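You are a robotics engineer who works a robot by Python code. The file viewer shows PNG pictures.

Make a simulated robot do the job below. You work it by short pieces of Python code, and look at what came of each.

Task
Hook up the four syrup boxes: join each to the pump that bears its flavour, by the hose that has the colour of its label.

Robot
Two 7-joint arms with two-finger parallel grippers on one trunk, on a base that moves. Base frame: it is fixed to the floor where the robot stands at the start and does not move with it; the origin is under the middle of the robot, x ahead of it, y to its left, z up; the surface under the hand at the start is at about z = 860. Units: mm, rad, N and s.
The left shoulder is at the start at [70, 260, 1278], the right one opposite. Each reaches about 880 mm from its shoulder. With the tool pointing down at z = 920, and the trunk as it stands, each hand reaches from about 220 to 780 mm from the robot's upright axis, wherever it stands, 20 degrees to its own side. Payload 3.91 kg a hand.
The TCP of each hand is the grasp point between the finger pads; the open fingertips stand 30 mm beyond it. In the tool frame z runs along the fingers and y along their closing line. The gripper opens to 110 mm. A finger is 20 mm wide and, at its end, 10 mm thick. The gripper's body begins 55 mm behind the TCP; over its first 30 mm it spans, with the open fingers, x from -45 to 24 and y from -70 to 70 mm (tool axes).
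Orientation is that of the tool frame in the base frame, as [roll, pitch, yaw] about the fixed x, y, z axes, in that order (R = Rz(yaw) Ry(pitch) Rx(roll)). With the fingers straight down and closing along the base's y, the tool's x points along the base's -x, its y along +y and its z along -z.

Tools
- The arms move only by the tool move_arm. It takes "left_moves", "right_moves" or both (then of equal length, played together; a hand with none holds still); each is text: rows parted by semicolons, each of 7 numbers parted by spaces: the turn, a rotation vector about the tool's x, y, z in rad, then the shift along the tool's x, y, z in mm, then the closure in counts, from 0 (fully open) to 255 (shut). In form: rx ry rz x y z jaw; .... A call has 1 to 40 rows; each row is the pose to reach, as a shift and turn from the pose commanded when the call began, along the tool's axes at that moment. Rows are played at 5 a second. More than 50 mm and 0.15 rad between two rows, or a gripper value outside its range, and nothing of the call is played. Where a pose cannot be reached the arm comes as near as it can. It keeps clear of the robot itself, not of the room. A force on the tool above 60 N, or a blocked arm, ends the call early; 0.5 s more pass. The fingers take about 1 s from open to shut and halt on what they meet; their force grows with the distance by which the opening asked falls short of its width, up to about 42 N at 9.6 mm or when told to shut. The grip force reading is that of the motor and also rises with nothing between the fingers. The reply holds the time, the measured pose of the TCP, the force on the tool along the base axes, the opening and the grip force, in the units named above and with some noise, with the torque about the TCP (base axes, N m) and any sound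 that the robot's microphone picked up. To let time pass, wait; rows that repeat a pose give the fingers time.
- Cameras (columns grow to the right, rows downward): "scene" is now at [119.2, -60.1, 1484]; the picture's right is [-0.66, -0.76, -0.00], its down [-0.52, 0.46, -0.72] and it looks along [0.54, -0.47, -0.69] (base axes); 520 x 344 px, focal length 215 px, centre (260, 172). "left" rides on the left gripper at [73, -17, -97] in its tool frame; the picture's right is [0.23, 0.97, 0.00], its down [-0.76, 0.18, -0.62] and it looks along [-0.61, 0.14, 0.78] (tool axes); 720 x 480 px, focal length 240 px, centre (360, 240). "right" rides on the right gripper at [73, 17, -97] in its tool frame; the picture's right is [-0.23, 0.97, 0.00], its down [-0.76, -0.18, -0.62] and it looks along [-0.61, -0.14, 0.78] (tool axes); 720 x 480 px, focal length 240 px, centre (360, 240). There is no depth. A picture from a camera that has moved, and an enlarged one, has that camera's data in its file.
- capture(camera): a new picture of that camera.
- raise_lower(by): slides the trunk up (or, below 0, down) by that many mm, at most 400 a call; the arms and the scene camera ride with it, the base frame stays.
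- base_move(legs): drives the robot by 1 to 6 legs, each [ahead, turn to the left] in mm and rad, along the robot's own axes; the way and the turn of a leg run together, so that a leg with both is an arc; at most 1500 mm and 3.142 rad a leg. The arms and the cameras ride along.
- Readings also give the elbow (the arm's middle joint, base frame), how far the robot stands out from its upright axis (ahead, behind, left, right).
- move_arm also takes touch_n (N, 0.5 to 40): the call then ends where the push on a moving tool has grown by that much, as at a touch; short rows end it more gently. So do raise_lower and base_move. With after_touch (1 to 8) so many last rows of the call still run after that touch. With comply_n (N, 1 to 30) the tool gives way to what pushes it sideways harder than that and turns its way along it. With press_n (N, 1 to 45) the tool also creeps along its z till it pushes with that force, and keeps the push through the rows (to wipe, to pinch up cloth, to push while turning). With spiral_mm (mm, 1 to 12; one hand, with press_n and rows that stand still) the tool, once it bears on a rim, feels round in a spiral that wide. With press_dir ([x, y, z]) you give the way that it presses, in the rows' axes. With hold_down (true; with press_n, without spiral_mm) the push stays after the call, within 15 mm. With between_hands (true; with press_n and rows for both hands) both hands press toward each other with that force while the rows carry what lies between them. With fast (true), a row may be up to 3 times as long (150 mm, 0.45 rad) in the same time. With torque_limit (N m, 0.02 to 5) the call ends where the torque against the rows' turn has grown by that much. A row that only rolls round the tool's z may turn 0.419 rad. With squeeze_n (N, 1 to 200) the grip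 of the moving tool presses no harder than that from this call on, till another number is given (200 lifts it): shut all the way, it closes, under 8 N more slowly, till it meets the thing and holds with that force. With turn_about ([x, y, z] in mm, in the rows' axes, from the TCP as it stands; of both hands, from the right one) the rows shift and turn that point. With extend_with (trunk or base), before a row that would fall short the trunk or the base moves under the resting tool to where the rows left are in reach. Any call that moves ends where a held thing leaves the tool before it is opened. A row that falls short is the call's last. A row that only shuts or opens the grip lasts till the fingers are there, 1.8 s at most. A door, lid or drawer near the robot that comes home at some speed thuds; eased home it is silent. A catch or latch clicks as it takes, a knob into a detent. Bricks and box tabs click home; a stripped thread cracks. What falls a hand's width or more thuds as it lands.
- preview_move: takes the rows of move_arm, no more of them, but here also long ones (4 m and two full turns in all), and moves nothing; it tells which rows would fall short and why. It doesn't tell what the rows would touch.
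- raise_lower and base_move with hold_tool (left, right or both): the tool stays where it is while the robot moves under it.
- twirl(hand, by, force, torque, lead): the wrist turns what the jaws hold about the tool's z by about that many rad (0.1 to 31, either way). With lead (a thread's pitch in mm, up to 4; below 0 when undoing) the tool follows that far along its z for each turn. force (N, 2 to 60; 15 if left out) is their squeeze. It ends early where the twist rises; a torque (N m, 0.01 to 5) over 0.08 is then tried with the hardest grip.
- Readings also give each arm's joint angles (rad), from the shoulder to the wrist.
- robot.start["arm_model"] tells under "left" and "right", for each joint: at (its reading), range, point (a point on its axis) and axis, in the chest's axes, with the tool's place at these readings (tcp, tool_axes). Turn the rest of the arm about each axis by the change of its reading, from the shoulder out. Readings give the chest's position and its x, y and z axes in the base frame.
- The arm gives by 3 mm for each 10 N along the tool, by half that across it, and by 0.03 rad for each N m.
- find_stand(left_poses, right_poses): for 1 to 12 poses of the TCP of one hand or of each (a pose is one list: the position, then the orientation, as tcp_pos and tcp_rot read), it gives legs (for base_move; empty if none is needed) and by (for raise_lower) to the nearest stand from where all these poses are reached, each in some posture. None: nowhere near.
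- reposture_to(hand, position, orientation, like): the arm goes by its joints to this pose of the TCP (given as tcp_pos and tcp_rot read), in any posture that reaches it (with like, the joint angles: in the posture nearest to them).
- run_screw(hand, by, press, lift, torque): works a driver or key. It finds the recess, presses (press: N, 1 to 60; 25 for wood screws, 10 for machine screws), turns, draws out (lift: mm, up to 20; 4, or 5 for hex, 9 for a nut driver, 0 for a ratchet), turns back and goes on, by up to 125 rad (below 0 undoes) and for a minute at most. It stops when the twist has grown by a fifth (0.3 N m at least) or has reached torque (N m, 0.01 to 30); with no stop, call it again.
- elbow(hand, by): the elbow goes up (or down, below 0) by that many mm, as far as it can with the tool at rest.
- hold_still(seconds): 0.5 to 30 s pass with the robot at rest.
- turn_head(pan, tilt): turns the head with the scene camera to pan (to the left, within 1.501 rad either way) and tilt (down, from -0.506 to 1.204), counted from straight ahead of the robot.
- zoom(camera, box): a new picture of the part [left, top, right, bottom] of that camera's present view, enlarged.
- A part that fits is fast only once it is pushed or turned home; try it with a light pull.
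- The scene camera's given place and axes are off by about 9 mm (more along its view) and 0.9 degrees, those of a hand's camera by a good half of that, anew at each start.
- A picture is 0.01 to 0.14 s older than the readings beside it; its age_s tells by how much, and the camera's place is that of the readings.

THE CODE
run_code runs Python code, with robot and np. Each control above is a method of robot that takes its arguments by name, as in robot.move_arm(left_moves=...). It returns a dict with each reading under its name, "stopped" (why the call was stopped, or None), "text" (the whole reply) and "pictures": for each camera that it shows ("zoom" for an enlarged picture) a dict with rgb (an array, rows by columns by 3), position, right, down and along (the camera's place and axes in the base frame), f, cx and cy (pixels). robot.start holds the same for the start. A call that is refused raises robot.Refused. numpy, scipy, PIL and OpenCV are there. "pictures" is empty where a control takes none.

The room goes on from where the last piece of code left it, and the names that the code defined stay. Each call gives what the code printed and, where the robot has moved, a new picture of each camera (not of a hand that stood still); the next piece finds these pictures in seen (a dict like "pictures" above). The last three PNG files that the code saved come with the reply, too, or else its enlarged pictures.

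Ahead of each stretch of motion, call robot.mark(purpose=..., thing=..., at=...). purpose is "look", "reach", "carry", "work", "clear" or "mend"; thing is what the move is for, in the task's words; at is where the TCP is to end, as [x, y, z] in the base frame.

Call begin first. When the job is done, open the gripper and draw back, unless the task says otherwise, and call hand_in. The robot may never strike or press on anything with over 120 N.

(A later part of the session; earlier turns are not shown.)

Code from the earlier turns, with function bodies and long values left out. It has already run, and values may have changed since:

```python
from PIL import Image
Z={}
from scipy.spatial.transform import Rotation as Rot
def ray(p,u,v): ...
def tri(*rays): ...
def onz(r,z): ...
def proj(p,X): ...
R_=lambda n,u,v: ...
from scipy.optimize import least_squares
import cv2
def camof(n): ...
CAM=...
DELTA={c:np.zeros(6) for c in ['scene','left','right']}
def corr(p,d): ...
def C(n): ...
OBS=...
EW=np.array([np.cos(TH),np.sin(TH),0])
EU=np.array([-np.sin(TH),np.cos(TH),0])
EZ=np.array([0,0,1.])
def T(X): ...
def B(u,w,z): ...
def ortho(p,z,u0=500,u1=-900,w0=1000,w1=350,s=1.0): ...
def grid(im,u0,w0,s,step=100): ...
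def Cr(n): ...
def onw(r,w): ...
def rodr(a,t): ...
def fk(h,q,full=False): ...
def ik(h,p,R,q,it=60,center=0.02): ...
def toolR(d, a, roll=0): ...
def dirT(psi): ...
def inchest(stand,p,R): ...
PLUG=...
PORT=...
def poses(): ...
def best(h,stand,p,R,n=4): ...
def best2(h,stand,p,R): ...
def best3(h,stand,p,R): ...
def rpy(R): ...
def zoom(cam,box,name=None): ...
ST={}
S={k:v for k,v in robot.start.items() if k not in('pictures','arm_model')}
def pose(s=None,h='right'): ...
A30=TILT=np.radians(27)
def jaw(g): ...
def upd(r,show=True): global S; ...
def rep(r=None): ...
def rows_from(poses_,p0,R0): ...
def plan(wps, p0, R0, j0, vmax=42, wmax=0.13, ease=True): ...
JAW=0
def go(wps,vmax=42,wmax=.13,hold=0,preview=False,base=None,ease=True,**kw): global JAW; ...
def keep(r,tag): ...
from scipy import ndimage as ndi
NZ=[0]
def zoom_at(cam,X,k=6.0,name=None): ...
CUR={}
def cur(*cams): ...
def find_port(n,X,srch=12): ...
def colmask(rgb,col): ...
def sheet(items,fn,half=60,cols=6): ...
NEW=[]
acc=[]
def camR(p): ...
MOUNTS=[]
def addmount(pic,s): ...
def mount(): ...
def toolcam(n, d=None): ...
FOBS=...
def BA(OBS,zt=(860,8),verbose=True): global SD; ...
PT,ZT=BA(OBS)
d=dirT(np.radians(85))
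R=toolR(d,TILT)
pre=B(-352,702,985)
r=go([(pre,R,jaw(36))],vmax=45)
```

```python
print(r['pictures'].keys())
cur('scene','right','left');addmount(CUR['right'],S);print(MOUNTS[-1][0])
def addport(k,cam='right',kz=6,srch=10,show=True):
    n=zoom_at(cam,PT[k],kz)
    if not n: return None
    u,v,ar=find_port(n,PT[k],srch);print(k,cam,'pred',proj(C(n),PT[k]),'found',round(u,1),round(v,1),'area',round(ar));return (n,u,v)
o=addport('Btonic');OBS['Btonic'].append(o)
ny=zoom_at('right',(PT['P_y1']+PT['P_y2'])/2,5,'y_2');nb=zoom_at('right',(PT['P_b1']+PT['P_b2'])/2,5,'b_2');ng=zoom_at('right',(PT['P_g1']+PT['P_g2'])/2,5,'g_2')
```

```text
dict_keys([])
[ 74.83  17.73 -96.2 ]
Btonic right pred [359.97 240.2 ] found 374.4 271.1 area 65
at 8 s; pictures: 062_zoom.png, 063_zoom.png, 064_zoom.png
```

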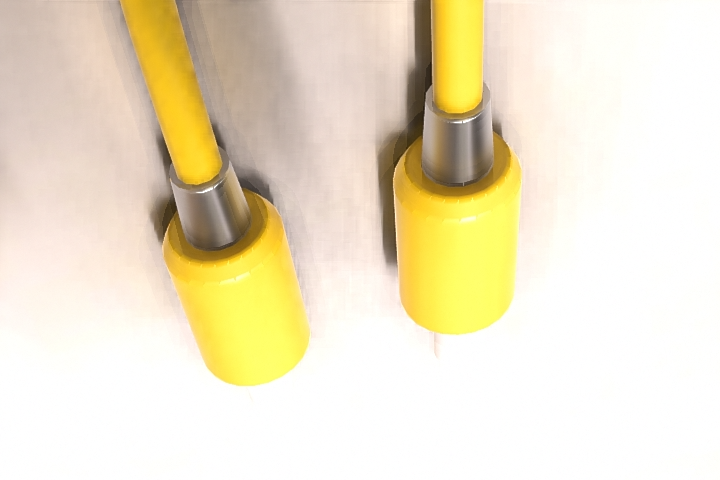

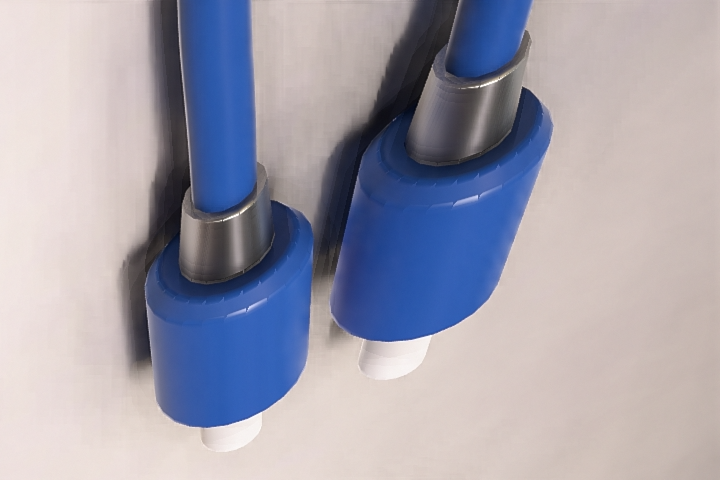

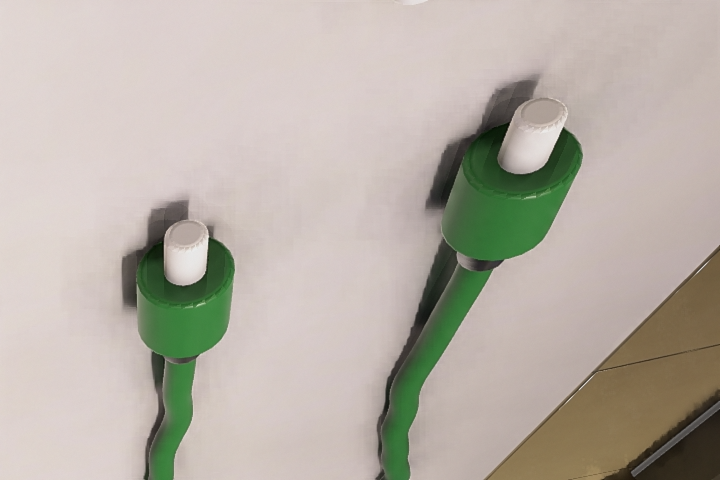

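```python
rc=robot.capture(camera='right');print(rc.keys(),rc['text'])
PT,ZT=BA(OBS)
ANG=np.linspace(0,2*np.pi,36,endpoint=False);DIRS=np.c_[np.cos(ANG),np.sin(ANG)]
PH=np.linspace(0,2*np.pi,48,endpoint=False)
PM=dict(r=11.,L=28.,c=2.5,f=.8,sl=14.,sr=4.)
def frame(d):
    a=np.cross(EZ,d);a/=np.linalg.norm(a);return a,np.cross(d,a)
def circ(c,d,s,r):
    a,b=frame(d);return c+s*d+r*(np.outer(np.cos(PH),a)+np.outer(np.sin(PH),b))
def bodypts(c,d,m):
    return np.vstack([circ(c,d,m['L']/2,m['r']-m['f']),circ(c,d,m['L']/2-m['f'],m['r']),circ(c,d,-m['L']/2+m['c'],m['r']),circ(c,d,-m['L']/2,m['r']-m['c']*.8)])
def projN(p,X):
    d=X-p['position'];z=d@p['along'];return np.c_[p['cx']+p['f']*(d@p['right'])/z,p['cy']+p['f']*(d@p['down'])/z]
def blob(n,col,uv):
    m=colmask(cv2.GaussianBlur(Z[n]['rgb'],(3,3),.6),col);m=ndi.binary_opening(m,iterations=2)
    lab,k=ndi.label(m);idx=ndi.distance_transform_edt(~m,return_distances=False,return_indices=True)
    y,x=int(np.clip(uv[1],0,m.shape[0]-1)),int(np.clip(uv[0],0,m.shape[1]-1));l=lab[idx[0][y,x],idx[1][y,x]]
    yy,xx=np.nonzero(lab==l);return np.c_[xx+.5,yy+.5]
def support(pts): return (pts@DIRS.T).max(0)
def dvec(psi,pitch=0): return np.cos(pitch)*dirT(psi)+np.sin(pitch)*EZ
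def overlay(n,fits,fn=None,cam=None):
    im=Z[n]['rgb'].copy();c=cam or C(n)
    for cc,d in fits:
        for pts,col in((bodypts(cc,d,PM),(255,0,0)),(np.vstack([circ(cc,d,PM['L']/2,PM['sr']),circ(cc,d,PM['L']/2+PM['sl'],PM['sr'])]),(255,0,255))):
            h=cv2.convexHull((projN(c,pts)*16-8).astype('i4'));cv2.polylines(im,[h],True,col,1,cv2.LINE_AA,4)
    if fn: Image.fromarray(im).save(fn)
    return im
V={'y1':('y',[('r_plugs',252,358),('y_2',460,270)]),'y2':('y',[('r_plugs',244,411),('y_2',240,320)]),
'b1':('b',[('r_plugs',275,121),('b_2',420,260)]),'b2':('b',[('r_plugs',286,171),('b_2',230,370)]),
'g1':('g',[('r_plugs',489,101),('g_2',500,220)]),'g2':('g',[('r_plugs',488,224),('g_2',185,330)]),
'br1':('r',[('r_plugs',534,363),('l_brown',357,168)]),'br2':('r',[('r_plugs',482,443),('l_brown',268,325)])}
SUP={k:[(n,support(blob(n,col,(u,v)))) for n,u,v in vv] for k,(col,vv) in V.items()}
def f(x):
    m=dict(PM,r=x[0],L=x[1],c=x[2]);r=[]
    for i,k in enumerate(V):
        y=x[3+5*i:8+5*i]
        for n,h in SUP[k]: r+=list(support(projN(C(n),bodypts(B(*y[:3]),dvec(y[3],y[4]),m)))+.0-h)
        r.append(y[4]/.02)
    return np.array(r)
x0=np.r_[11,28,2.5,np.concatenate([np.r_[T(PT['P_'+k]),np.radians(PLUG[k][2]),0] for k in V])]
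s=least_squares(f,x0,loss='soft_l1',x_scale='jac');print(s.x[:3],np.sqrt(np.mean(s.fun**2)))
PM.update(r=s.x[0],L=s.x[1],c=s.x[2]);PL={}
for i,k in enumerate(V):
    y=s.x[3+5*i:8+5*i];PL[k]=(B(*y[:3]),dvec(y[3],y[4]));print(k,y[:3],np.degrees(y[3:]))
overlay('r_plugs',PL.values(),'a.png');overlay('g_2',[PL['g1'],PL['g2']],'b.png');overlay('y_2',[PL['y1'],PL['y2']],'c.png');
```

```text
dict_keys(['stopped', 'text', 'taken', 'pictures']) taken
rms 0.4527258037189837 zt 859.7903506320406 +- 2.2533237640939876
{'scene': (array([-1.38,  0.15, -2.23]), array([ 0.44, -0.55,  0.74])), 'left': (array([-6.05, -1.93,  6.35]), array([-0.06, -0.09, -0.43])), 'right': (array([ 2.44, -0.73, -6.66]), array([0.07, 0.89, 0.34]))}
bad []
[10.4  28.07  1.79] 2.9306599895541785
y1 [-304.73  669.17  870.08] [78.55 -2.96]
y2 [-308.12  709.55  871.21] [82.94 -7.58]
b1 [-296.71  514.96  868.49] [101.27   5.12]
b2 [-289.63  541.94  869.21] [109.25   1.29]
g1 [-177.53  483.27  867.65] [-80.51  -1.78]
g2 [-165.73  554.29  867.69] [-80.04  -1.53]
br1 [-118.42  640.07  870.13] [-108.15   -0.13]
br2 [-141.59  707.79  870.2 ] [-107.66   -0.67]
at 8 s; pictures: a.png, b.png, c.png
```

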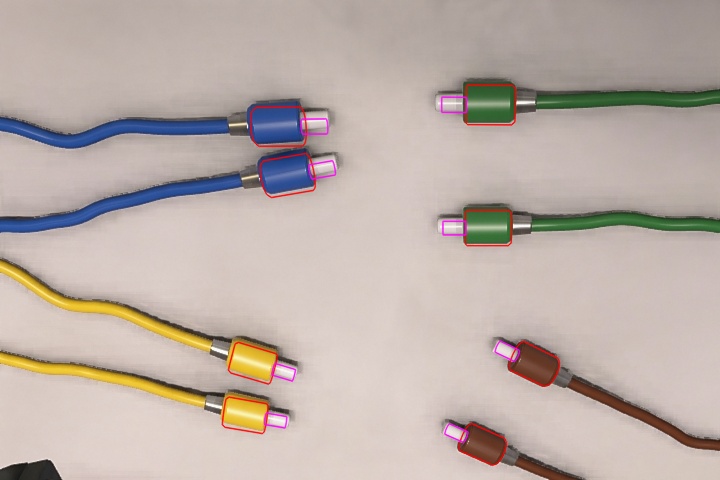

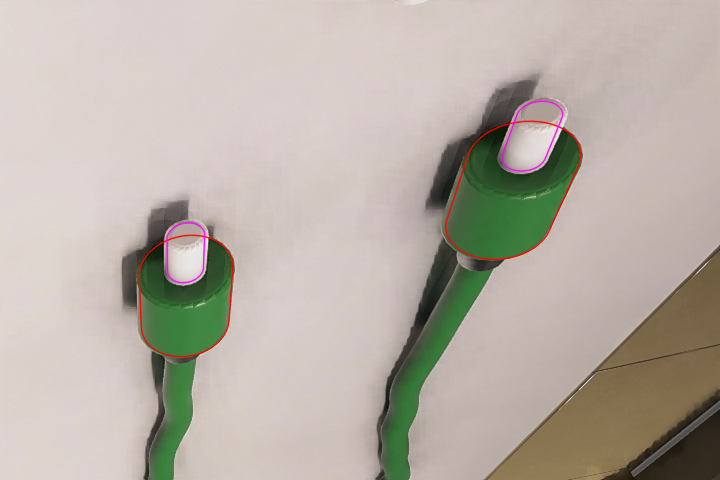

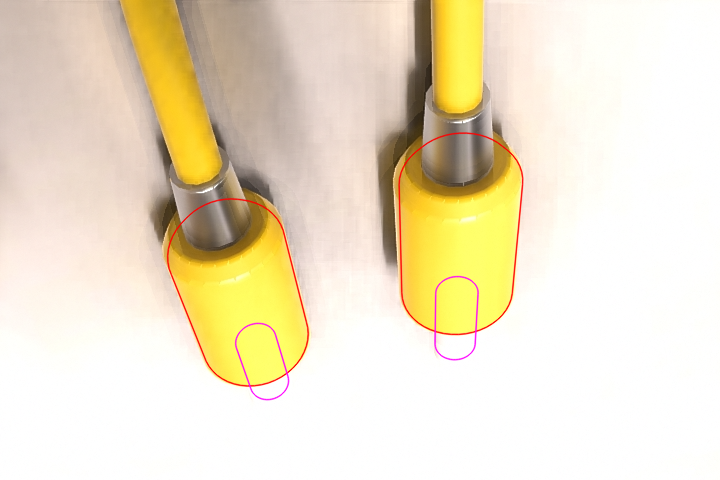

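```python
def okdirs(cam,c,d,m):
    P=projN(cam,bodypts(c,d,m));ex=P[(P@DIRS.T).argmax(0)];ok=np.ones(len(DIRS),bool)
    front=(cam['position']-c)@d>0
    occ=np.vstack([circ(c,d,m['L']/2,6),circ(c,d,m['L']/2+16,6)]) if front else np.vstack([circ(c,d,-m['L']/2,8),circ(c,d,-m['L']/2-14,7),circ(c,d,-m['L']/2-30,6)])
    h=cv2.convexHull(projN(cam,occ).astype('f4'))
    for i,e in enumerate(ex): ok[i]=cv2.pointPolygonTest(h,(float(e[0]),float(e[1])),False)<0
    return ok
def refit():
    OK={(k,n):okdirs(C(n),*PL[k],PM) for k in V for n,h in SUP[k]};lst=[(k,n,h) for k in V for n,h in SUP[k]];ks=list(V)
    def f(x):
        m=dict(PM,r=x[0],L=x[1],c=x[2],f=x[3]);r=[]
        for i,(k,n,h) in enumerate(lst):
            c=C(n);ps=x[4+ks.index(k)];sh=x[12+2*i:14+2*i]
            r+=list((support(projN(c,bodypts(PL[k][0],dvec(ps),m))+sh)-h)[OK[k,n]])
        return np.array(r)
    x0=np.r_[PM['r'],PM['L'],PM['c'],PM['f'],[np.arctan2(PL[k][1]@EU,PL[k][1]@EW) for k in V],np.zeros(2*len(lst))]
    s=least_squares(f,x0,loss='soft_l1',x_scale='jac');x=s.x;print(x[:4],np.sqrt(np.mean(s.fun**2)),np.degrees(x[4:12]))
    PM.update(r=x[0],L=x[1],c=x[2],f=x[3])
    for k in V: OBS['P_'+k]=[o for o in OBS['P_'+k] if CAM[o[0]]=='scene']
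    for i,(k,n,h) in enumerate(lst):
        uv=proj(C(n),PL[k][0])+x[12+2*i:14+2*i];OBS['P_'+k].append((n,uv[0],uv[1]))
    return {k:dvec(x[4+i]) for i,k in enumerate(ks)}
for it in range(2):
    D_=refit();PT,ZT=BA(OBS);PL={k:(PT['P_'+k],D_[k]) for k in V}
for k,v in PT.items(): print(k,T(v),SD[k])
PM['sr']=4.6
overlay('r_plugs',PL.values(),'a.png');overlay('g_2',[PL['g1'],PL['g2']],'b.png');overlay('y_2',[PL['y1'],PL['y2']],'c.png');
```

```text
[10.33 28.25  1.84  0.84] 1.3606037491748357 [  78.25   84.04  102.87  108.83  -80.72  -80.45 -108.26 -108.09]
rms 0.48304567803113907 zt 857.8239260714876 +- 1.000698381254303
{'scene': (array([-1.85,  0.  , -2.55]), array([ 0.41, -0.73,  0.77])), 'left': (array([-4.69, -0.54,  6.89]), array([-0.15,  0.05, -0.44])), 'right': (array([ 1.82, -0.93, -6.83]), array([-0.02,  1.11,  0.34]))}
bad []
[10.38 28.23  1.76  0.97] 1.3483189427652678 [  78.45   84.31  103.32  109.1   -80.41  -80.19 -108.42 -108.21]
rms 0.4859527462911288 zt 857.8760640680558 +- 1.0007490230979563
{'scene': (array([-1.8 ,  0.01, -2.57]), array([ 0.41, -0.73,  0.78])), 'left': (array([-4.65, -0.49,  6.92]), array([-0.16,  0.05, -0.44])), 'right': (array([ 1.8 , -0.94, -6.83]), array([-0.02,  1.12,  0.34]))}
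bad []
T_colaL [156.34 848.7  858.04] [2.29 1.64 1.4 ]
T_colaR [ -1.82 848.99 857.99] [1.97 1.49 1.4 ]
T_lemonL [-68.32 832.8  858.06] [1.84 1.45 1.4 ]
T_tonicL [-271.45  819.02  858.01] [1.66 1.48 1.4 ]
tonicTop [-271.3   819.09 1055.84] [3.43 2.37 3.28]
T_gingerR [-609.9   846.84  857.93] [2.01 2.22 1.41]
P_br1 [-116.31  642.18  868.69] [1.12 1.18 1.32]
P_br2 [-139.33  710.1   868.8 ] [1.18 1.28 1.31]
P_g1 [-178.21  482.69  868.68] [0.85 1.18 1.07]
P_g2 [-165.89  553.55  868.53] [0.84 1.17 1.08]
P_b1 [-296.53  514.14  868.8 ] [0.82 1.1  1.  ]
P_b2 [-289.3   541.05  869.14] [0.78 1.07 1.01]
P_y1 [-303.67  668.83  868.86] [0.84 0.98 1.1 ]
P_y2 [-306.33  709.77  868.83] [0.95 0.97 1.13]
Bcola [ 76.87 847.16 907.52] [1.42 1.22 1.54]
Blemon [-147.3   831.48  907.64] [1.26 1.08 1.48]
Btonic [-350.41  817.27  908.25] [1.21 0.88 0.99]
Bginger [-531.66  846.54  906.23] [1.81 2.09 2.5 ]
Plemon [  76.84  892.7  1147.09] [1.56 1.28 1.36]
Pcola [-123.43  892.23 1147.19] [1.57 1.16 1.53]
Pginger [-322.35  890.65 1148.19] [3.98 4.86 3.68]
Ptonic [-523.32  891.78 1147.06] [2.01 2.5  2.16]
at 8 s; pictures: a.png, b.png, c.png
```

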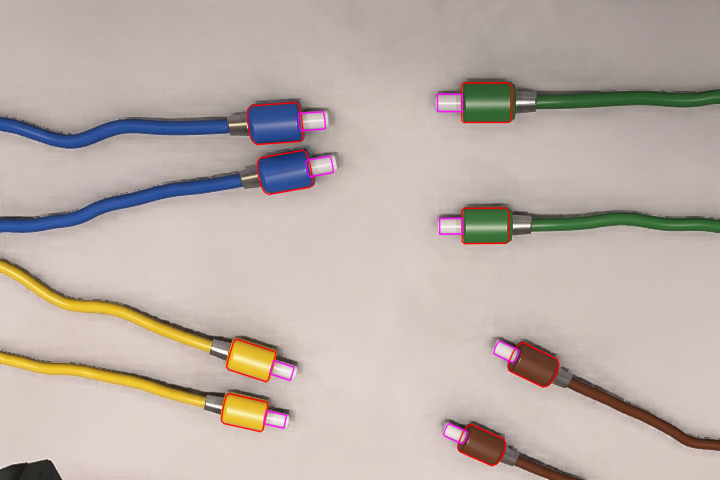

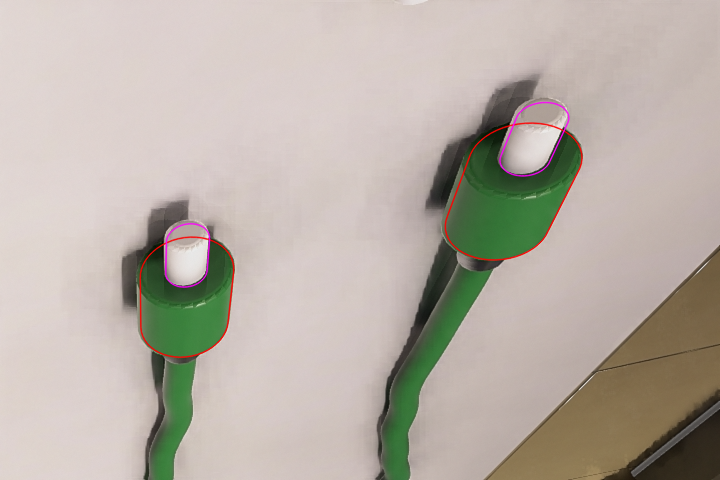

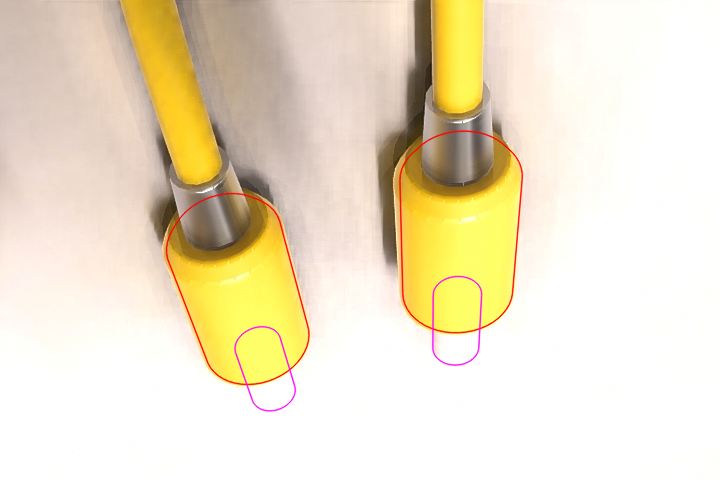

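```python
def colmask(rgb,col):
    hsv=cv2.cvtColor(rgb,cv2.COLOR_RGB2HSV).astype(int);h,s,v=hsv[...,0],hsv[...,1],hsv[...,2]
    if col=='b': return (h>100)&(h<125)&(s>60)&(v>45)
    if col=='g': return (h>38)&(h<85)&(s>40)&(v>30)
    if col=='y': return (h>17)&(h<35)&(s>70)&(v>135)
    if col=='r': return ((h<13)|(h>175))&(s>70)&(v>40)
def mount():
    return np.array([73.2,17.2,-96.7]),Rot.from_matrix([m[1] for m in MOUNTS]).mean().as_matrix()
SUP={k:[(n,support(blob(n,col,(u,v)))) for n,u,v in vv] for k,(col,vv) in V.items()}
for it in range(2):
    D_=refit();PT,ZT=BA(OBS);PL={k:(PT['P_'+k],D_[k]) for k in V}
PM.update(sr=4.75,sl=15)
for k in PL: print(k,T(PL[k][0]),np.degrees(np.arctan2(PL[k][1]@EU,PL[k][1]@EW)))
overlay('b_2',[PL['b1'],PL['b2']],'a.png');overlay('g_2',[PL['g1'],PL['g2']],'b.png');overlay('y_2',[PL['y1'],PL['y2']],'c.png');
def campose(pic=None):
    pic=pic or CUR['right'];t,Rm=mount();R=camR(pic)@Rm.T;return np.array(pic['position'])-R@t,R
print(T(campose()[0]),T(pose()[0]))
def grasp(c,d,zoff=0):
    d=d-EZ*d[2];d/=np.linalg.norm(d);p=c-12.5*d;p[2]=ZT+33.2+zoff;return p,toolR(d,TILT)
```

```text
[10.78 29.06  2.17  0.66] 4.365489254069547 [  79.66   84.26  104.33  110.32  -86.94  -82.94 -108.24 -107.69]
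rms 0.6192619393696889 zt 856.9523023232905 +- 1.0255177187308762
{'scene': (array([-2.32, -0.09, -2.54]), array([ 0.33, -0.7 ,  0.71])), 'left': (array([-4.33, -1.22,  6.78]), array([-0.08,  0.09, -0.46])), 'right': (array([ 2.21, -1.41, -6.85]), array([0.05, 1.16, 0.25]))}
bad [('P_g1', 's_pl1', array([-6. , -1.6])), ('P_g1', 'r_plugs', array([3.1, 5.2]))]
[10.77 29.17  2.31  0.66] 4.388717514003356 [  79.69   84.42  104.46  110.52  -88.22  -82.88 -108.21 -107.44]
rms 0.6439909232755331 zt 856.924615612796 +- 1.027171448691016
{'scene': (array([-2.32, -0.11, -2.55]), array([ 0.33, -0.69,  0.71])), 'left': (array([-4.33, -1.25,  6.79]), array([-0.08,  0.09, -0.46])), 'right': (array([ 2.22, -1.41, -6.85]), array([0.05, 1.15, 0.25]))}
bad [('P_g1', 's_pl1', array([-6.6, -1.7])), ('P_g1', 'r_plugs', array([3.5, 5.7]))]
y1 [-304.5   668.15  867.52] 79.69376676932163
y2 [-306.97  709.02  867.42] 84.42050112094316
b1 [-297.77  513.42  867.32] 104.45538053416215
b2 [-290.27  540.39  867.7 ] 110.516913446507
g1 [-174.86  484.34  869.34] -88.22311039689676
g2 [-165.45  553.02  867.99] -82.88175112472088
br1 [-116.22  641.57  867.74] -108.21190447325466
br2 [-139.16  709.4   867.81] -107.4447402795783
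[-354.1   698.63  985.8 ] [-352.98  699.27  986.9 ]
at 8 s; pictures: a.png, b.png, c.png
```

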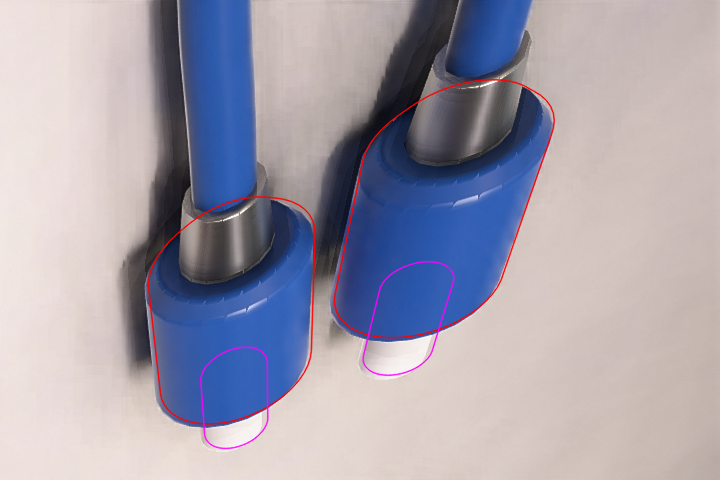

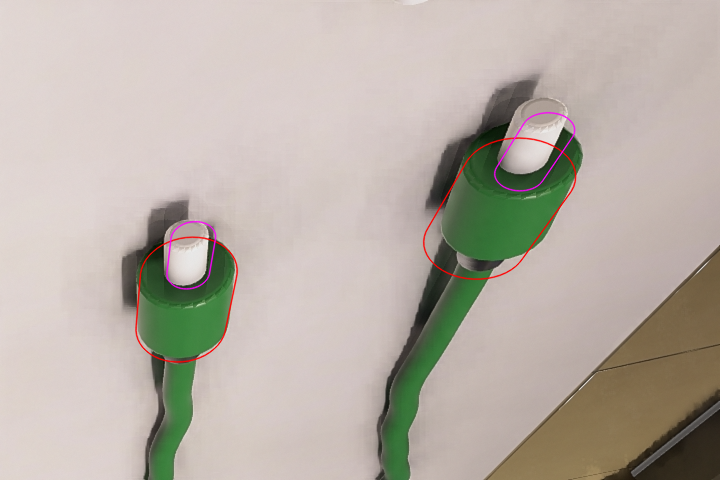

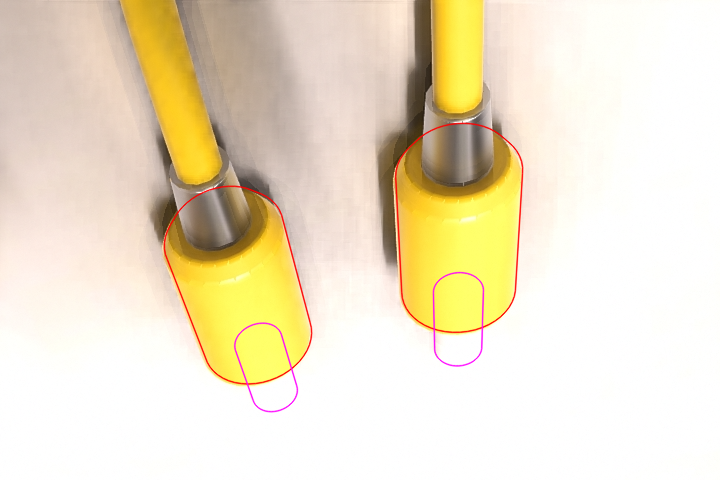

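```python
def colmask(rgb,col):
    hsv=cv2.cvtColor(rgb,cv2.COLOR_RGB2HSV).astype(int);h,s,v=hsv[...,0],hsv[...,1],hsv[...,2]
    if col=='b': return (h>100)&(h<125)&(s>70)&(v>45)
    if col=='g': return (h>45)&(h<80)&(s>80)&(v>30)
    if col=='y': return (h>17)&(h<35)&(s>75)&(v>135)
    if col=='r': return ((h<13)|(h>175))&(s>80)&(v>40)
SUP={k:[(n,support(blob(n,col,(u,v)))) for n,u,v in vv] for k,(col,vv) in V.items()}
PL['g1']=(PL['g1'][0],dvec(np.radians(-80)))
for it in range(2):
    D_=refit();PT,ZT=BA(OBS);PL={k:(PT['P_'+k],D_[k]) for k in V}
def mark(purpose,thing,at): robot.mark(purpose=purpose,thing=thing,at=[round(float(x),1) for x in at])
def basepose():
    cur('right');a=campose();b=pose();return a
def after(): 
    cur('right','scene');addmount(CUR['right'],S);print('   cam-derived',T(campose()[0]),'mount',MOUNTS[-1][0])
gp,gR=grasp(*PL['y2']);print(T(gp))
mark('reach','yellow hose plug',gp)
r=go([(gp+[0,0,30]-3*PL['y2'][1],gR,jaw(35)),(gp,gR,jaw(35))],vmax=30,base=basepose())
after()
zoom('right',[250,120,460,260],'y_3');overlay('y_3',[PL['y1'],PL['y2']],'c.png');
```

```text
[10.63 28.5   1.37  0.95] 1.099026414872461 [  79.71   84.42  104.46  110.45  -80.33  -79.89 -108.1  -108.22]
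rms 0.47690130043020434 zt 856.9715830459214 +- 1.0004632884413938
{'scene': (array([-2.18,  0.83, -2.77]), array([ 0.41, -0.69,  0.79])), 'left': (array([-4.49, -0.83,  7.25]), array([-0.13,  0.05, -0.41])), 'right': (array([ 2.38, -1.62, -6.92]), array([-0.02,  1.07,  0.35]))}
bad []
[10.63 28.43  1.13  1.05] 1.1293664885468522 [  79.51   84.23  104.02  110.16  -78.7   -79.93 -108.21 -108.34]
rms 0.4805177746691555 zt 856.997474462186 +- 1.0007851784154995
{'scene': (array([-2.13,  0.88, -2.78]), array([ 0.42, -0.7 ,  0.79])), 'left': (array([-4.49, -0.77,  7.26]), array([-0.13,  0.05, -0.41])), 'right': (array([ 2.37, -1.64, -6.92]), array([-0.03,  1.08,  0.35]))}
bad []
[-318.85  707.99  890.2 ]
t 9.4 stopped None | uwz [-316.01  706.75  891.6 ] psi 84.4 pitch -0.1 roll -0.0 | F [0.02 0.32 0.  ] Tq [ 0.01 -0.01 -0.03] gap 35.8 0.2
   q [ 0.37  1.2  -0.78  1.22 -0.95  0.25  0.31] elbow [-449.66  487.8  1248.  ] chest z 1386.7
   >> right joints allow a turn about the tool's z of: [2.967, -3.491]
   cam-derived [-316.82  705.83  891.14] mount [ 74.11  18.15 -96.75]
at 9 s; pictures: scene, right, c.png
```

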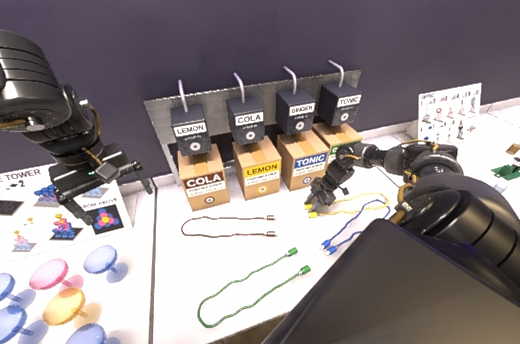

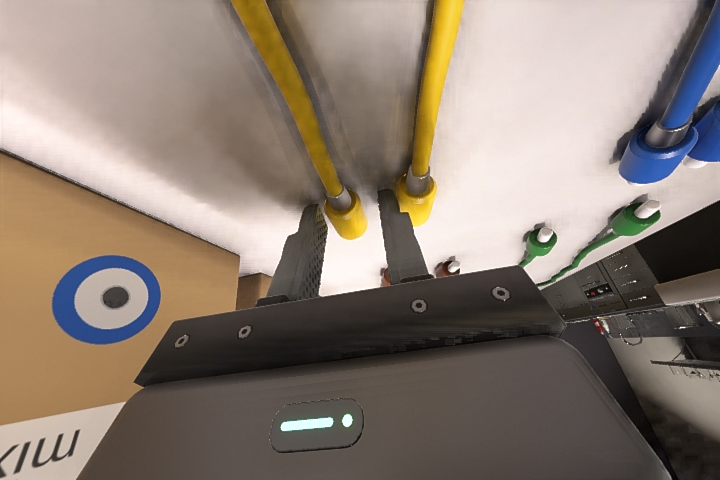

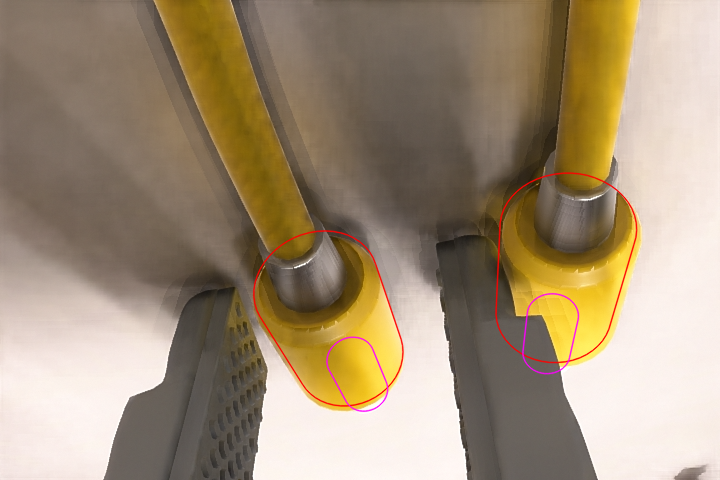

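```python
o=addport('Btonic',kz=4);OBS['Btonic'].append(o)
def fitplug(n,col,c0,d0,cam=None,fix=None,pitch_sd=.01,zsd=None,z0=None):
    cam=cam or C(n);h=support(blob(n,col,proj(cam,c0)));ok=okdirs(cam,c0,d0,PM)
    ps0=np.arctan2(d0@EU,d0@EW)
    def f(x):
        r=list((support(projN(cam,bodypts(B(*x[:3]),dvec(x[3],x[4]),PM)))-h)[ok]/1.5);r.append(x[4]/pitch_sd)
        if zsd: r.append((x[2]-z0)/zsd)
        return r
    s=least_squares(f,np.r_[T(c0),ps0,0],loss='soft_l1',x_scale='jac');x=s.x
    print('  fit',n,x[:3],np.degrees(x[3:]),'rms',round(1.5*np.sqrt(np.mean(s.fun**2)),2))
    return B(*x[:3]),dvec(x[3],x[4])
c,d=fitplug('y_3','y',*PL['y2']);OBS['P_y2'].append(('y_3',*proj(C('y_3'),c)))
def close(p,R,base=None):
    global JAW
    p0,R0=base or basepose()
    r=robot.move_arm(right_moves=rows_from([(p,R,JAW),(p,R,255)],p0,R0));JAW=255;upd(r);after();return r
r=close(gp,gR)
zoom('right',[280,140,430,240+20],'y_4');
```

```text
Btonic right pred [359.94 239.96] found 361.2 247.4 area 105
  fit y_3 [-307.01  709.22  869.42] [83.85 -0.34] rms 0.69
t 10.4 stopped None | uwz [-318.19  710.6   891.7 ] psi 84.4 pitch -0.1 roll -0.0 | F [-0.65 -0.27  1.  ] Tq [0.02 0.02 0.03] gap 19.1 42.6
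   q [ 0.38  1.19 -0.78  1.2  -0.96  0.26  0.29] elbow [-454.05  488.45 1246.4 ] chest z 1386.7
   >> right joints allow a turn about the tool's z of: [2.967, -3.491]
   cam-derived [-319.04  709.6   891.46] mount [ 74.06  18.24 -96.95]
at 10 s; pictures: scene, right, 072_zoom.png, 077_zoom.png
```

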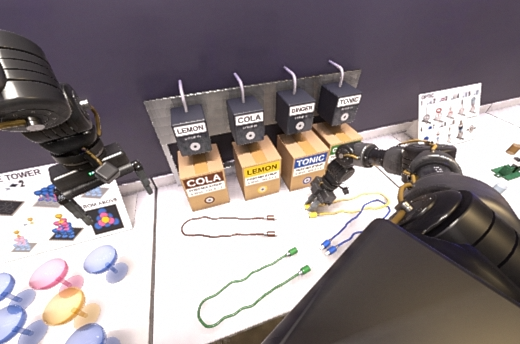

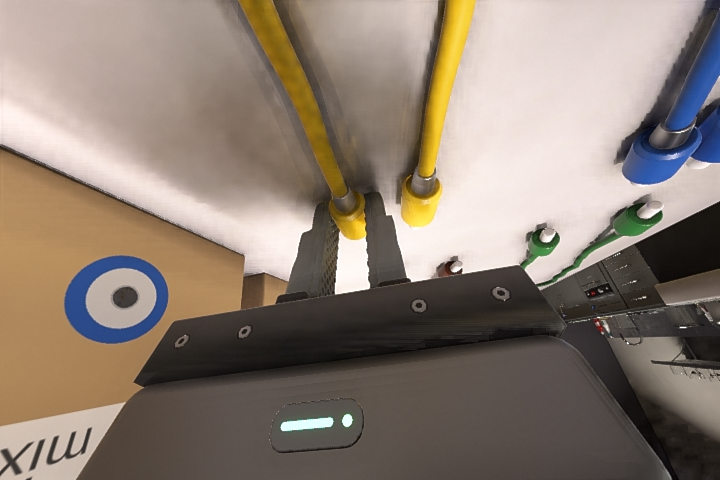

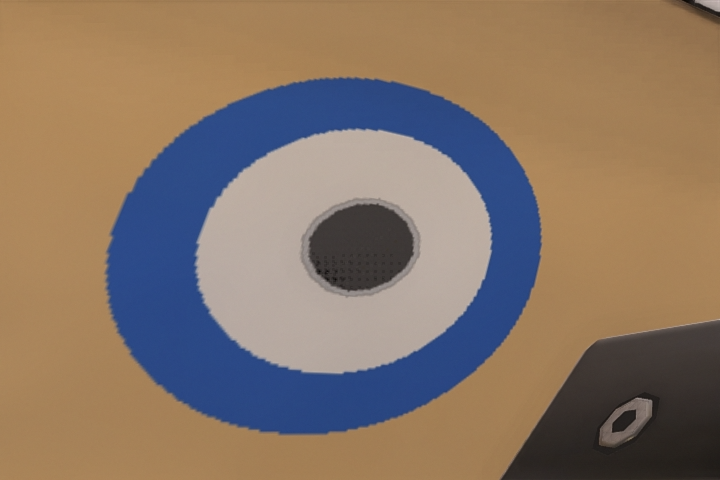

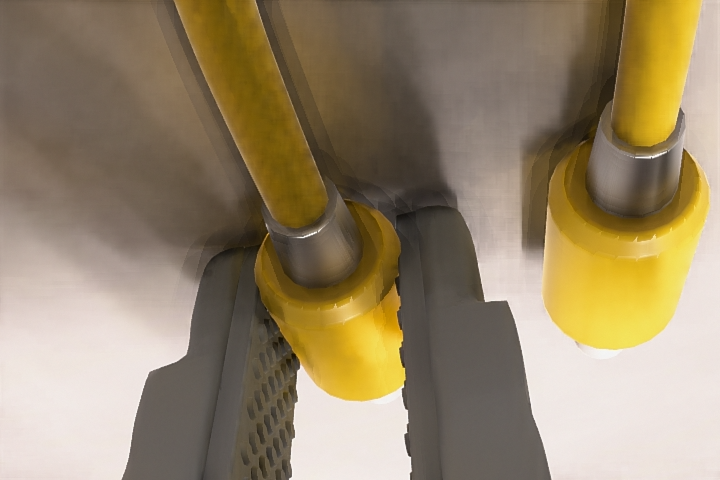

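```python
def fit_inhand(col,tag):
    # plug pose in the tool frame: on the mid-plane of the fingers
    cur('right');n=zoom('right',[290,160,410,240+0],tag) and tag
    zoom('right',[288,172,408,252],tag)
    tc=toolcam(tag);a=TILT;d0=np.array([-np.cos(a),0,np.sin(a)]);up=np.array([-np.sin(a),0,-np.cos(a)])
    c0=12.5*d0-22.5*up
    pts=blob(tag,col,proj(tc,c0));h=support(pts)
    Q=np.array([d0,np.cross(up,d0),up]).T      # plug frame in the tool frame
    camq={**tc,'position':Q.T@tc['position'],'right':Q.T@tc['right'],'down':Q.T@tc['down'],'along':Q.T@tc['along']}
    def cd(x): return np.array([x[0],x[3],x[1]]),np.array([np.cos(x[2]),x[4],np.sin(x[2])])/np.hypot(1,x[4])
    x0=np.array([12.5,-22.5,0,0,0]);c,d=cd(x0);ok=okdirs(camq,c,d,PM)
    P=projN(camq,bodypts(c,d,PM));ex=bodypts(c,d,PM)[(P@DIRS.T).argmax(0)]
    ok&=np.abs(ex[:,1])<8.5
    def f(x):
        c,d=cd(x);return np.r_[(support(projN(camq,bodypts(c,d,PM)))-h)[ok]/1.5,x[3]/.3,x[4]/.01,x[2]/.05,(x[0]-12.5)/3]
    s=least_squares(f,x0,loss='soft_l1',x_scale='jac');x=s.x;c,d=cd(x)
    tip=c+(PM['L']/2+PM['sl'])*d
    print('  in hand: fwd %.1f up %.1f side %.1f pitch %.1f yaw %.1f | tip'%(x[0],x[1],x[3],np.degrees(x[2]),np.degrees(x[4])),tip,'n',ok.sum(),'rms',round(1.5*np.sqrt(np.mean(s.fun**2)),2))
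    overlay(tag,[(c,d)],'hand.png',cam=camq)
    return Q@c,Q@d
IH=fit_inhand('y','h_1')
dpl=dirT(np.radians(76));pp,pR=grasp(B(-490,742,868),dpl,1.5)
mark('carry','yellow hose plug',pp)
r=go([(B(-335,710,945),gR,255),(B(-450,726,955),pR,255),(pp+[0,0,25],pR,255),(pp,pR,255)],vmax=35,base=basepose());after()
```

```text
in hand: fwd 12.2 up -21.9 side -0.1 pitch -0.2 yaw -0.4 | tip [ 41.44  -0.31 -22.04] n 14 rms 1.47
t 13.0 stopped None | uwz [-503.97  738.72  890.8 ] psi 75.9 pitch -0.1 roll -0.0 | F [0.16 0.91 2.  ] Tq [-0.04  0.08  0.01] gap 19.0 41.9
   q [ 0.72  1.02 -1.89  0.19 -0.23  1.24  0.69] elbow [-392.29  529.46 1213.4 ] chest z 1386.7
   >> right joints allow a turn about the tool's z of: [2.269, -4.014]
   cam-derived [-501.9   738.29  891.09] mount [ 71.41  18.13 -96.06]
at 13 s; pictures: scene, right, hand.png
```

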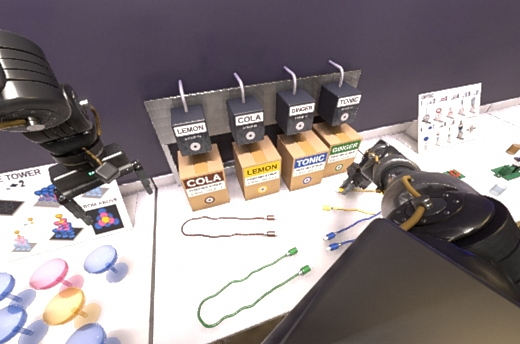

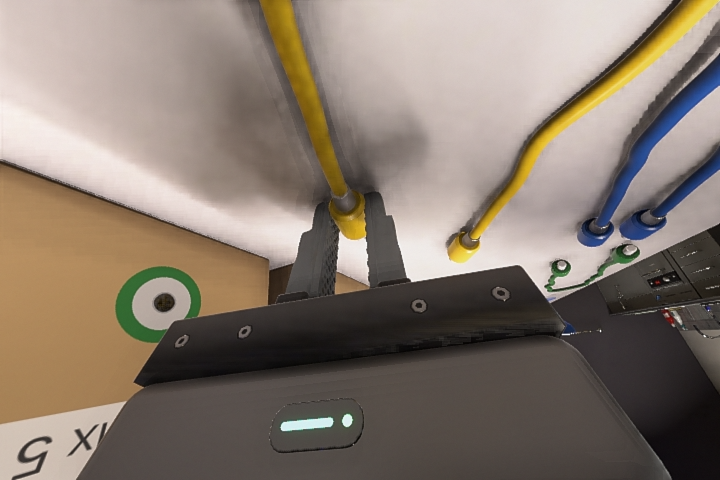

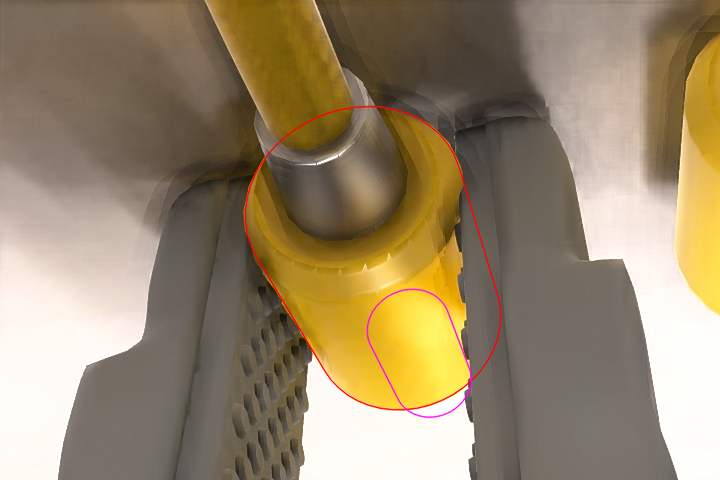

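```python
o=addport('Bginger',kz=5);OBS['Bginger'].append(o)
cp,cR=basepose();PL['y2']=(cp+cR@IH[0],cR@IH[1]);print(T(PL['y2'][0]))
def release(g=35):
    global JAW
    r=robot.move_arm(right_moves='0 0 0 0 0 0 %.0f'%jaw(g));JAW=jaw(g);return upd(r)
gp,gR=grasp(*PL['b2']);pre=gp+[0,0,55]-15*PL['b2'][1]
mark('clear','yellow hose plug',cp+[0,0,50])
release(36)
mark('reach','blue hose plug',pre)
r=go([(cp+[0,0,45],cR,jaw(36)),((cp+pre)/2+[0,0,50],toolR(dirT(np.radians(92)),TILT),jaw(33)),(pre,gR,jaw(30))],base=(cp,cR));after()
zoom_at('right',(PL['b1'][0]+PL['b2'][0])/2,4,'b_5');overlay('b_5',[PL['b1'],PL['b2']],'c.png')
zoom('scene',[300,170,440,260]);
```

```text
Bginger right pred [359.66 239.82] found 389.6 264.3 area 97
[-490.12  741.41  869.12]
t 13.8 stopped None | uwz [-504.59  738.54  890.5 ] psi 75.8 pitch 0.4 roll -0.0 | F [-0.95  2.13  3.8 ] Tq [ 0.01  0.02 -0.03] gap 35.9 0.1
   q [ 0.7   1.02 -1.9   0.18 -0.15  1.25  0.76] elbow [-394.46  526.36 1209.8 ] chest z 1386.7
   >> left_mean force: [0.01, 0.25, -0.01]
   >> right_mean force: [2.36, -1.07, 4.21]
   >> right joints allow a turn about the tool's z of: [2.269, -4.014]
t 15.9 stopped None | uwz [-315.51  548.88  945.2 ] psi 110.2 pitch 0.4 roll -0.2 | F [ 0.39  0.16 -0.1 ] Tq [-0.01  0.    0.03] gap 31.0 0.0
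   q [ 1.04  1.57 -1.87  1.84 -0.64  0.27  0.23] elbow [-502.62  446.57 1360.8 ] chest z 1384.2
   >> right joints allow a turn about the tool's z of: [2.618, -3.142]
   cam-derived [-316.23  547.97  943.83] mount [ 74.18  18.34 -95.62]
at 16 s; pictures: scene, right, c.png
```

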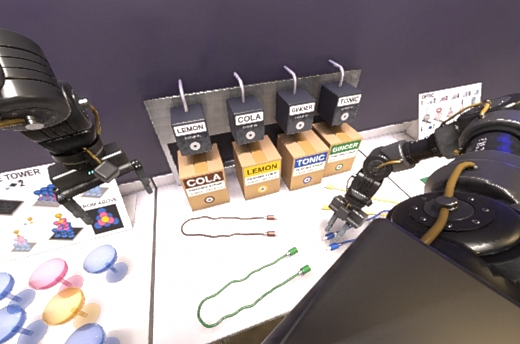

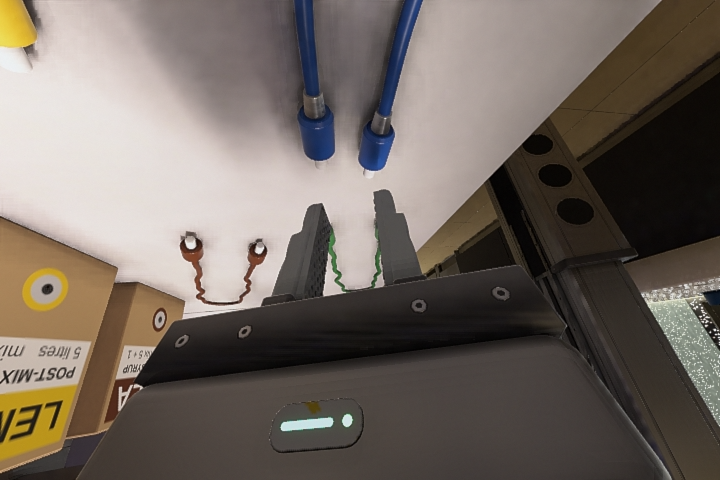

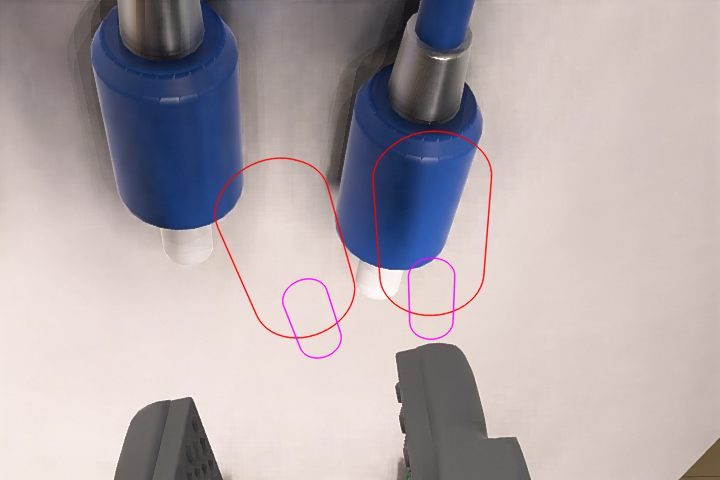

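```python
ZT=858.0
def guess(n,u,v): return onz(ray(C(n),u,v),ZT+11)
nb2=fitplug('b_5','b',guess('b_5',168,130),dvec(np.radians(104)))
nb1=fitplug('b_5','b',guess('b_5',405,180),dvec(np.radians(90)))
PL['b2']=nb2;PL['b1']=nb1
overlay('b_5',[PL['b1'],PL['b2']],'c.png')
zoom('scene',[300,170,430,256],'s_5');Image.fromarray(Z['s_5']['rgb']).resize((1040,688)).save('a.png')
for k in('Blemon','Bcola'):
    o=addport(k,srch=10);OBS[k].append(o)
```

```text
fit b_5 [-318.88  562.55  868.23] [96.12 -0.1 ] rms 1.55
  fit b_5 [-309.35  521.89  867.74] [92.29 -0.04] rms 0.58
Blemon right pred [276.76 239.82] found 285.0 245.5 area 93
Bcola right pred [360.11 239.93] found 366.6 242.0 area 55
at 16 s; pictures: c.png, a.png
```

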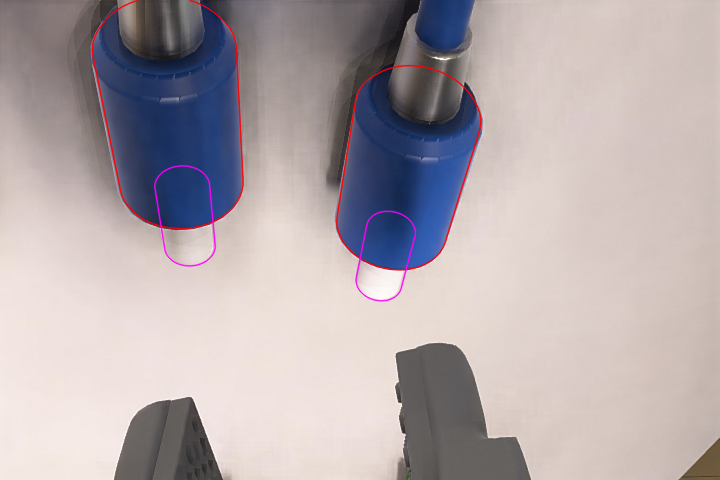

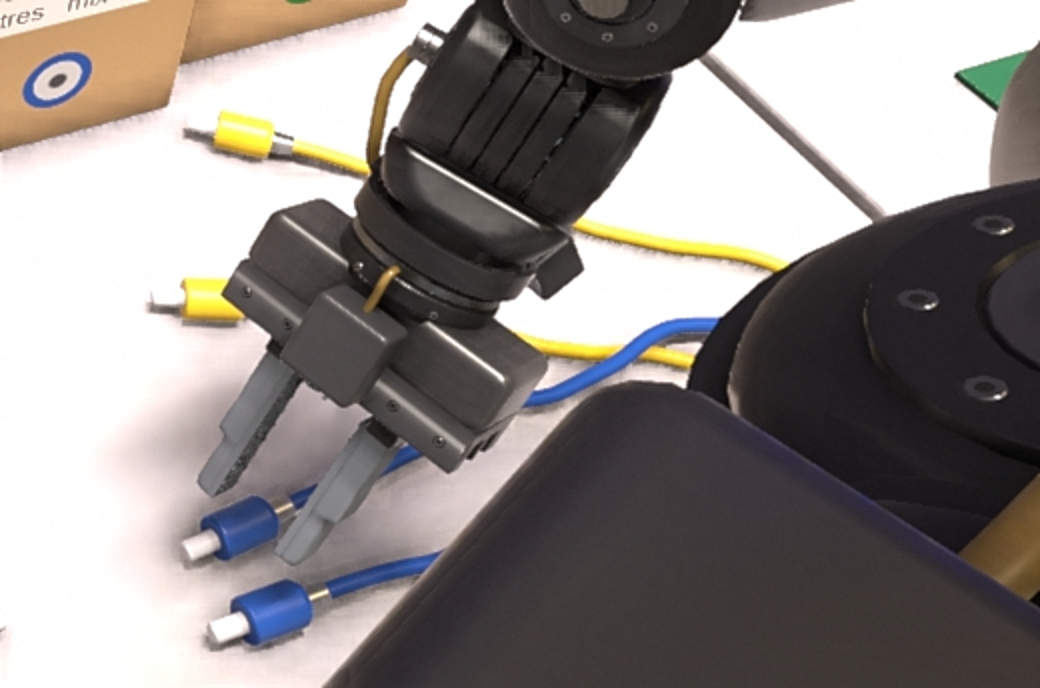

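```python
PT,ZT_=BA(OBS)
for k in PORT: print(k,T(PT[k]),SD[k])
for nm,uv in dict(y2=(245,135),y2tip=(190,128),y1=(212,298),y1tip=(152,298),b2=(240,527),b1=(272,611)).items(): print(nm,T(guess('s_5',uv[0]/2,uv[1]/2)))
for nm,uv in dict(y2a=(365,165),y2b=(580,228),y2c=(780,265),c1=(635,350),bl=(700,325),y1a=(515,342)).items(): print(nm,T(onz(ray(C('s_5'),uv[0]/2,uv[1]/2),ZT+4)))
zoom_at('right',PL['b2'][0],4,'b_6');PL['b2']=fitplug('b_6','b',*PL['b2'])
```

```text
rms 0.474248650730322 zt 857.7432241211834 +- 0.7929165072517127
{'scene': (array([-2.5 ,  1.25, -2.86]), array([ 0.46, -0.67,  0.79])), 'left': (array([-4.3 , -0.94,  6.83]), array([-0.11,  0.02, -0.45])), 'right': (array([ 2.6 , -1.65, -7.02]), array([-0.05,  1.04,  0.38]))}
bad []
Bcola [ 76.6  845.99 907.86] [1.17 1.02 0.99]
Blemon [-147.43  830.46  908.  ] [0.94 0.9  0.82]
Btonic [-350.5   816.28  908.27] [0.97 0.73 0.71]
Bginger [-530.18  843.59  908.74] [1.28 0.79 0.79]
Plemon [  76.72  891.88 1146.92] [1.38 1.09 1.15]
Pcola [-123.45  891.1  1147.24] [1.4  1.08 1.4 ]
Pginger [-322.19  889.23 1148.51] [3.9  4.84 3.61]
Ptonic [-522.44  889.47 1148.03] [1.66 2.18 1.86]
y2 [-452.49  776.02  869.  ]
y2tip [-426.11  790.83  869.  ]
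y1 [-375.47  682.01  869.  ]
y1tip [-346.3   692.01  869.  ]
b2 [-319.2   562.86  869.  ]
b1 [-310.54  522.21  869.  ]
y2a [-508.09  739.52  862.  ]
y2b [-590.31  663.31  862.  ]
y2c [-672.13  608.64  862.  ]
c1 [-563.47  588.73  862.  ]
bl [-605.18  590.75  862.  ]
y1a [-509.8   612.27  862.  ]
  fit b_6 [-318.53  562.46  867.93] [96.37 -0.11] rms 1.16
at 16 s; pictures: 099_zoom.png
```

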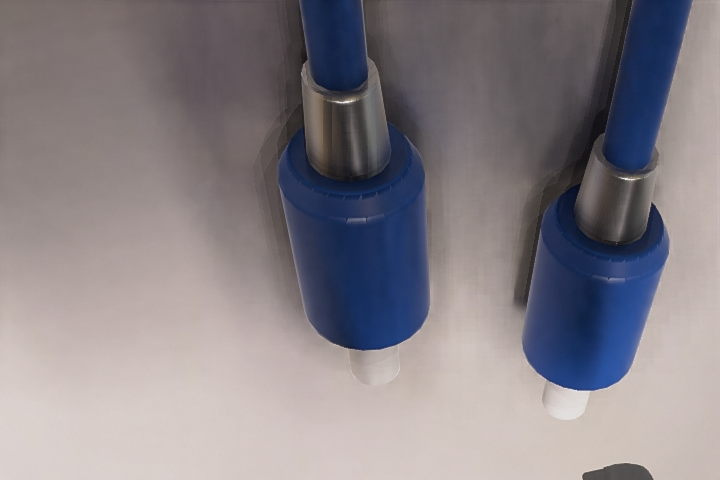

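```python
ZT=858.0
def pick(key,col,thing,opening=32,zoff=0.3):
    global gp,gR,IH,JAW
    c,d=PL[key];gp,gR=grasp(c,d,zoff);mark('reach',thing,gp);p0,R0=basepose()
    ps=plan([(gp+[0,0,24]-2*d,gR,jaw(opening)),(gp,gR,jaw(opening))],p0,R0,JAW,28,.12)
    ps+=[(gp,gR,jaw(opening)),(gp,gR,255)]
    r=robot.move_arm(right_moves=rows_from(ps,p0,R0));JAW=255;upd(r);after();print('   target',T(gp))
    NZ[0]+=1;IH=fit_inhand(col,'h_%d'%NZ[0])
pick('b2','b','blue hose plug',31)
```

```text
t 17.7 stopped None | uwz [-331.9   566.17  892.7 ] psi 96.1 pitch 0.2 roll 0.3 | F [ 0.15 -0.93 -0.2 ] Tq [0.04 0.   0.02] gap 19.5 42.3
   q [ 0.95  1.48 -2.    1.68 -0.34  0.29  0.43] elbow [-490.66  468.12 1339.7 ] chest z 1388.2
   >> left_mean force: [-0.1, 0.26, -0.44]
   >> right_mean force: [0.36, -0.32, -0.13]
   >> right joints allow a turn about the tool's z of: [2.443, -3.491]
   cam-derived [-331.51  564.32  892.61] mount [ 72.61  18.58 -96.5 ]
   target [-330.96  563.85  891.5 ]
  in hand: fwd 9.3 up -23.0 side 0.9 pitch 8.9 yaw -0.4 | tip [ 38.14   0.67 -18.49] n 14 rms 2.69
at 18 s; pictures: scene, right, hand.png
```

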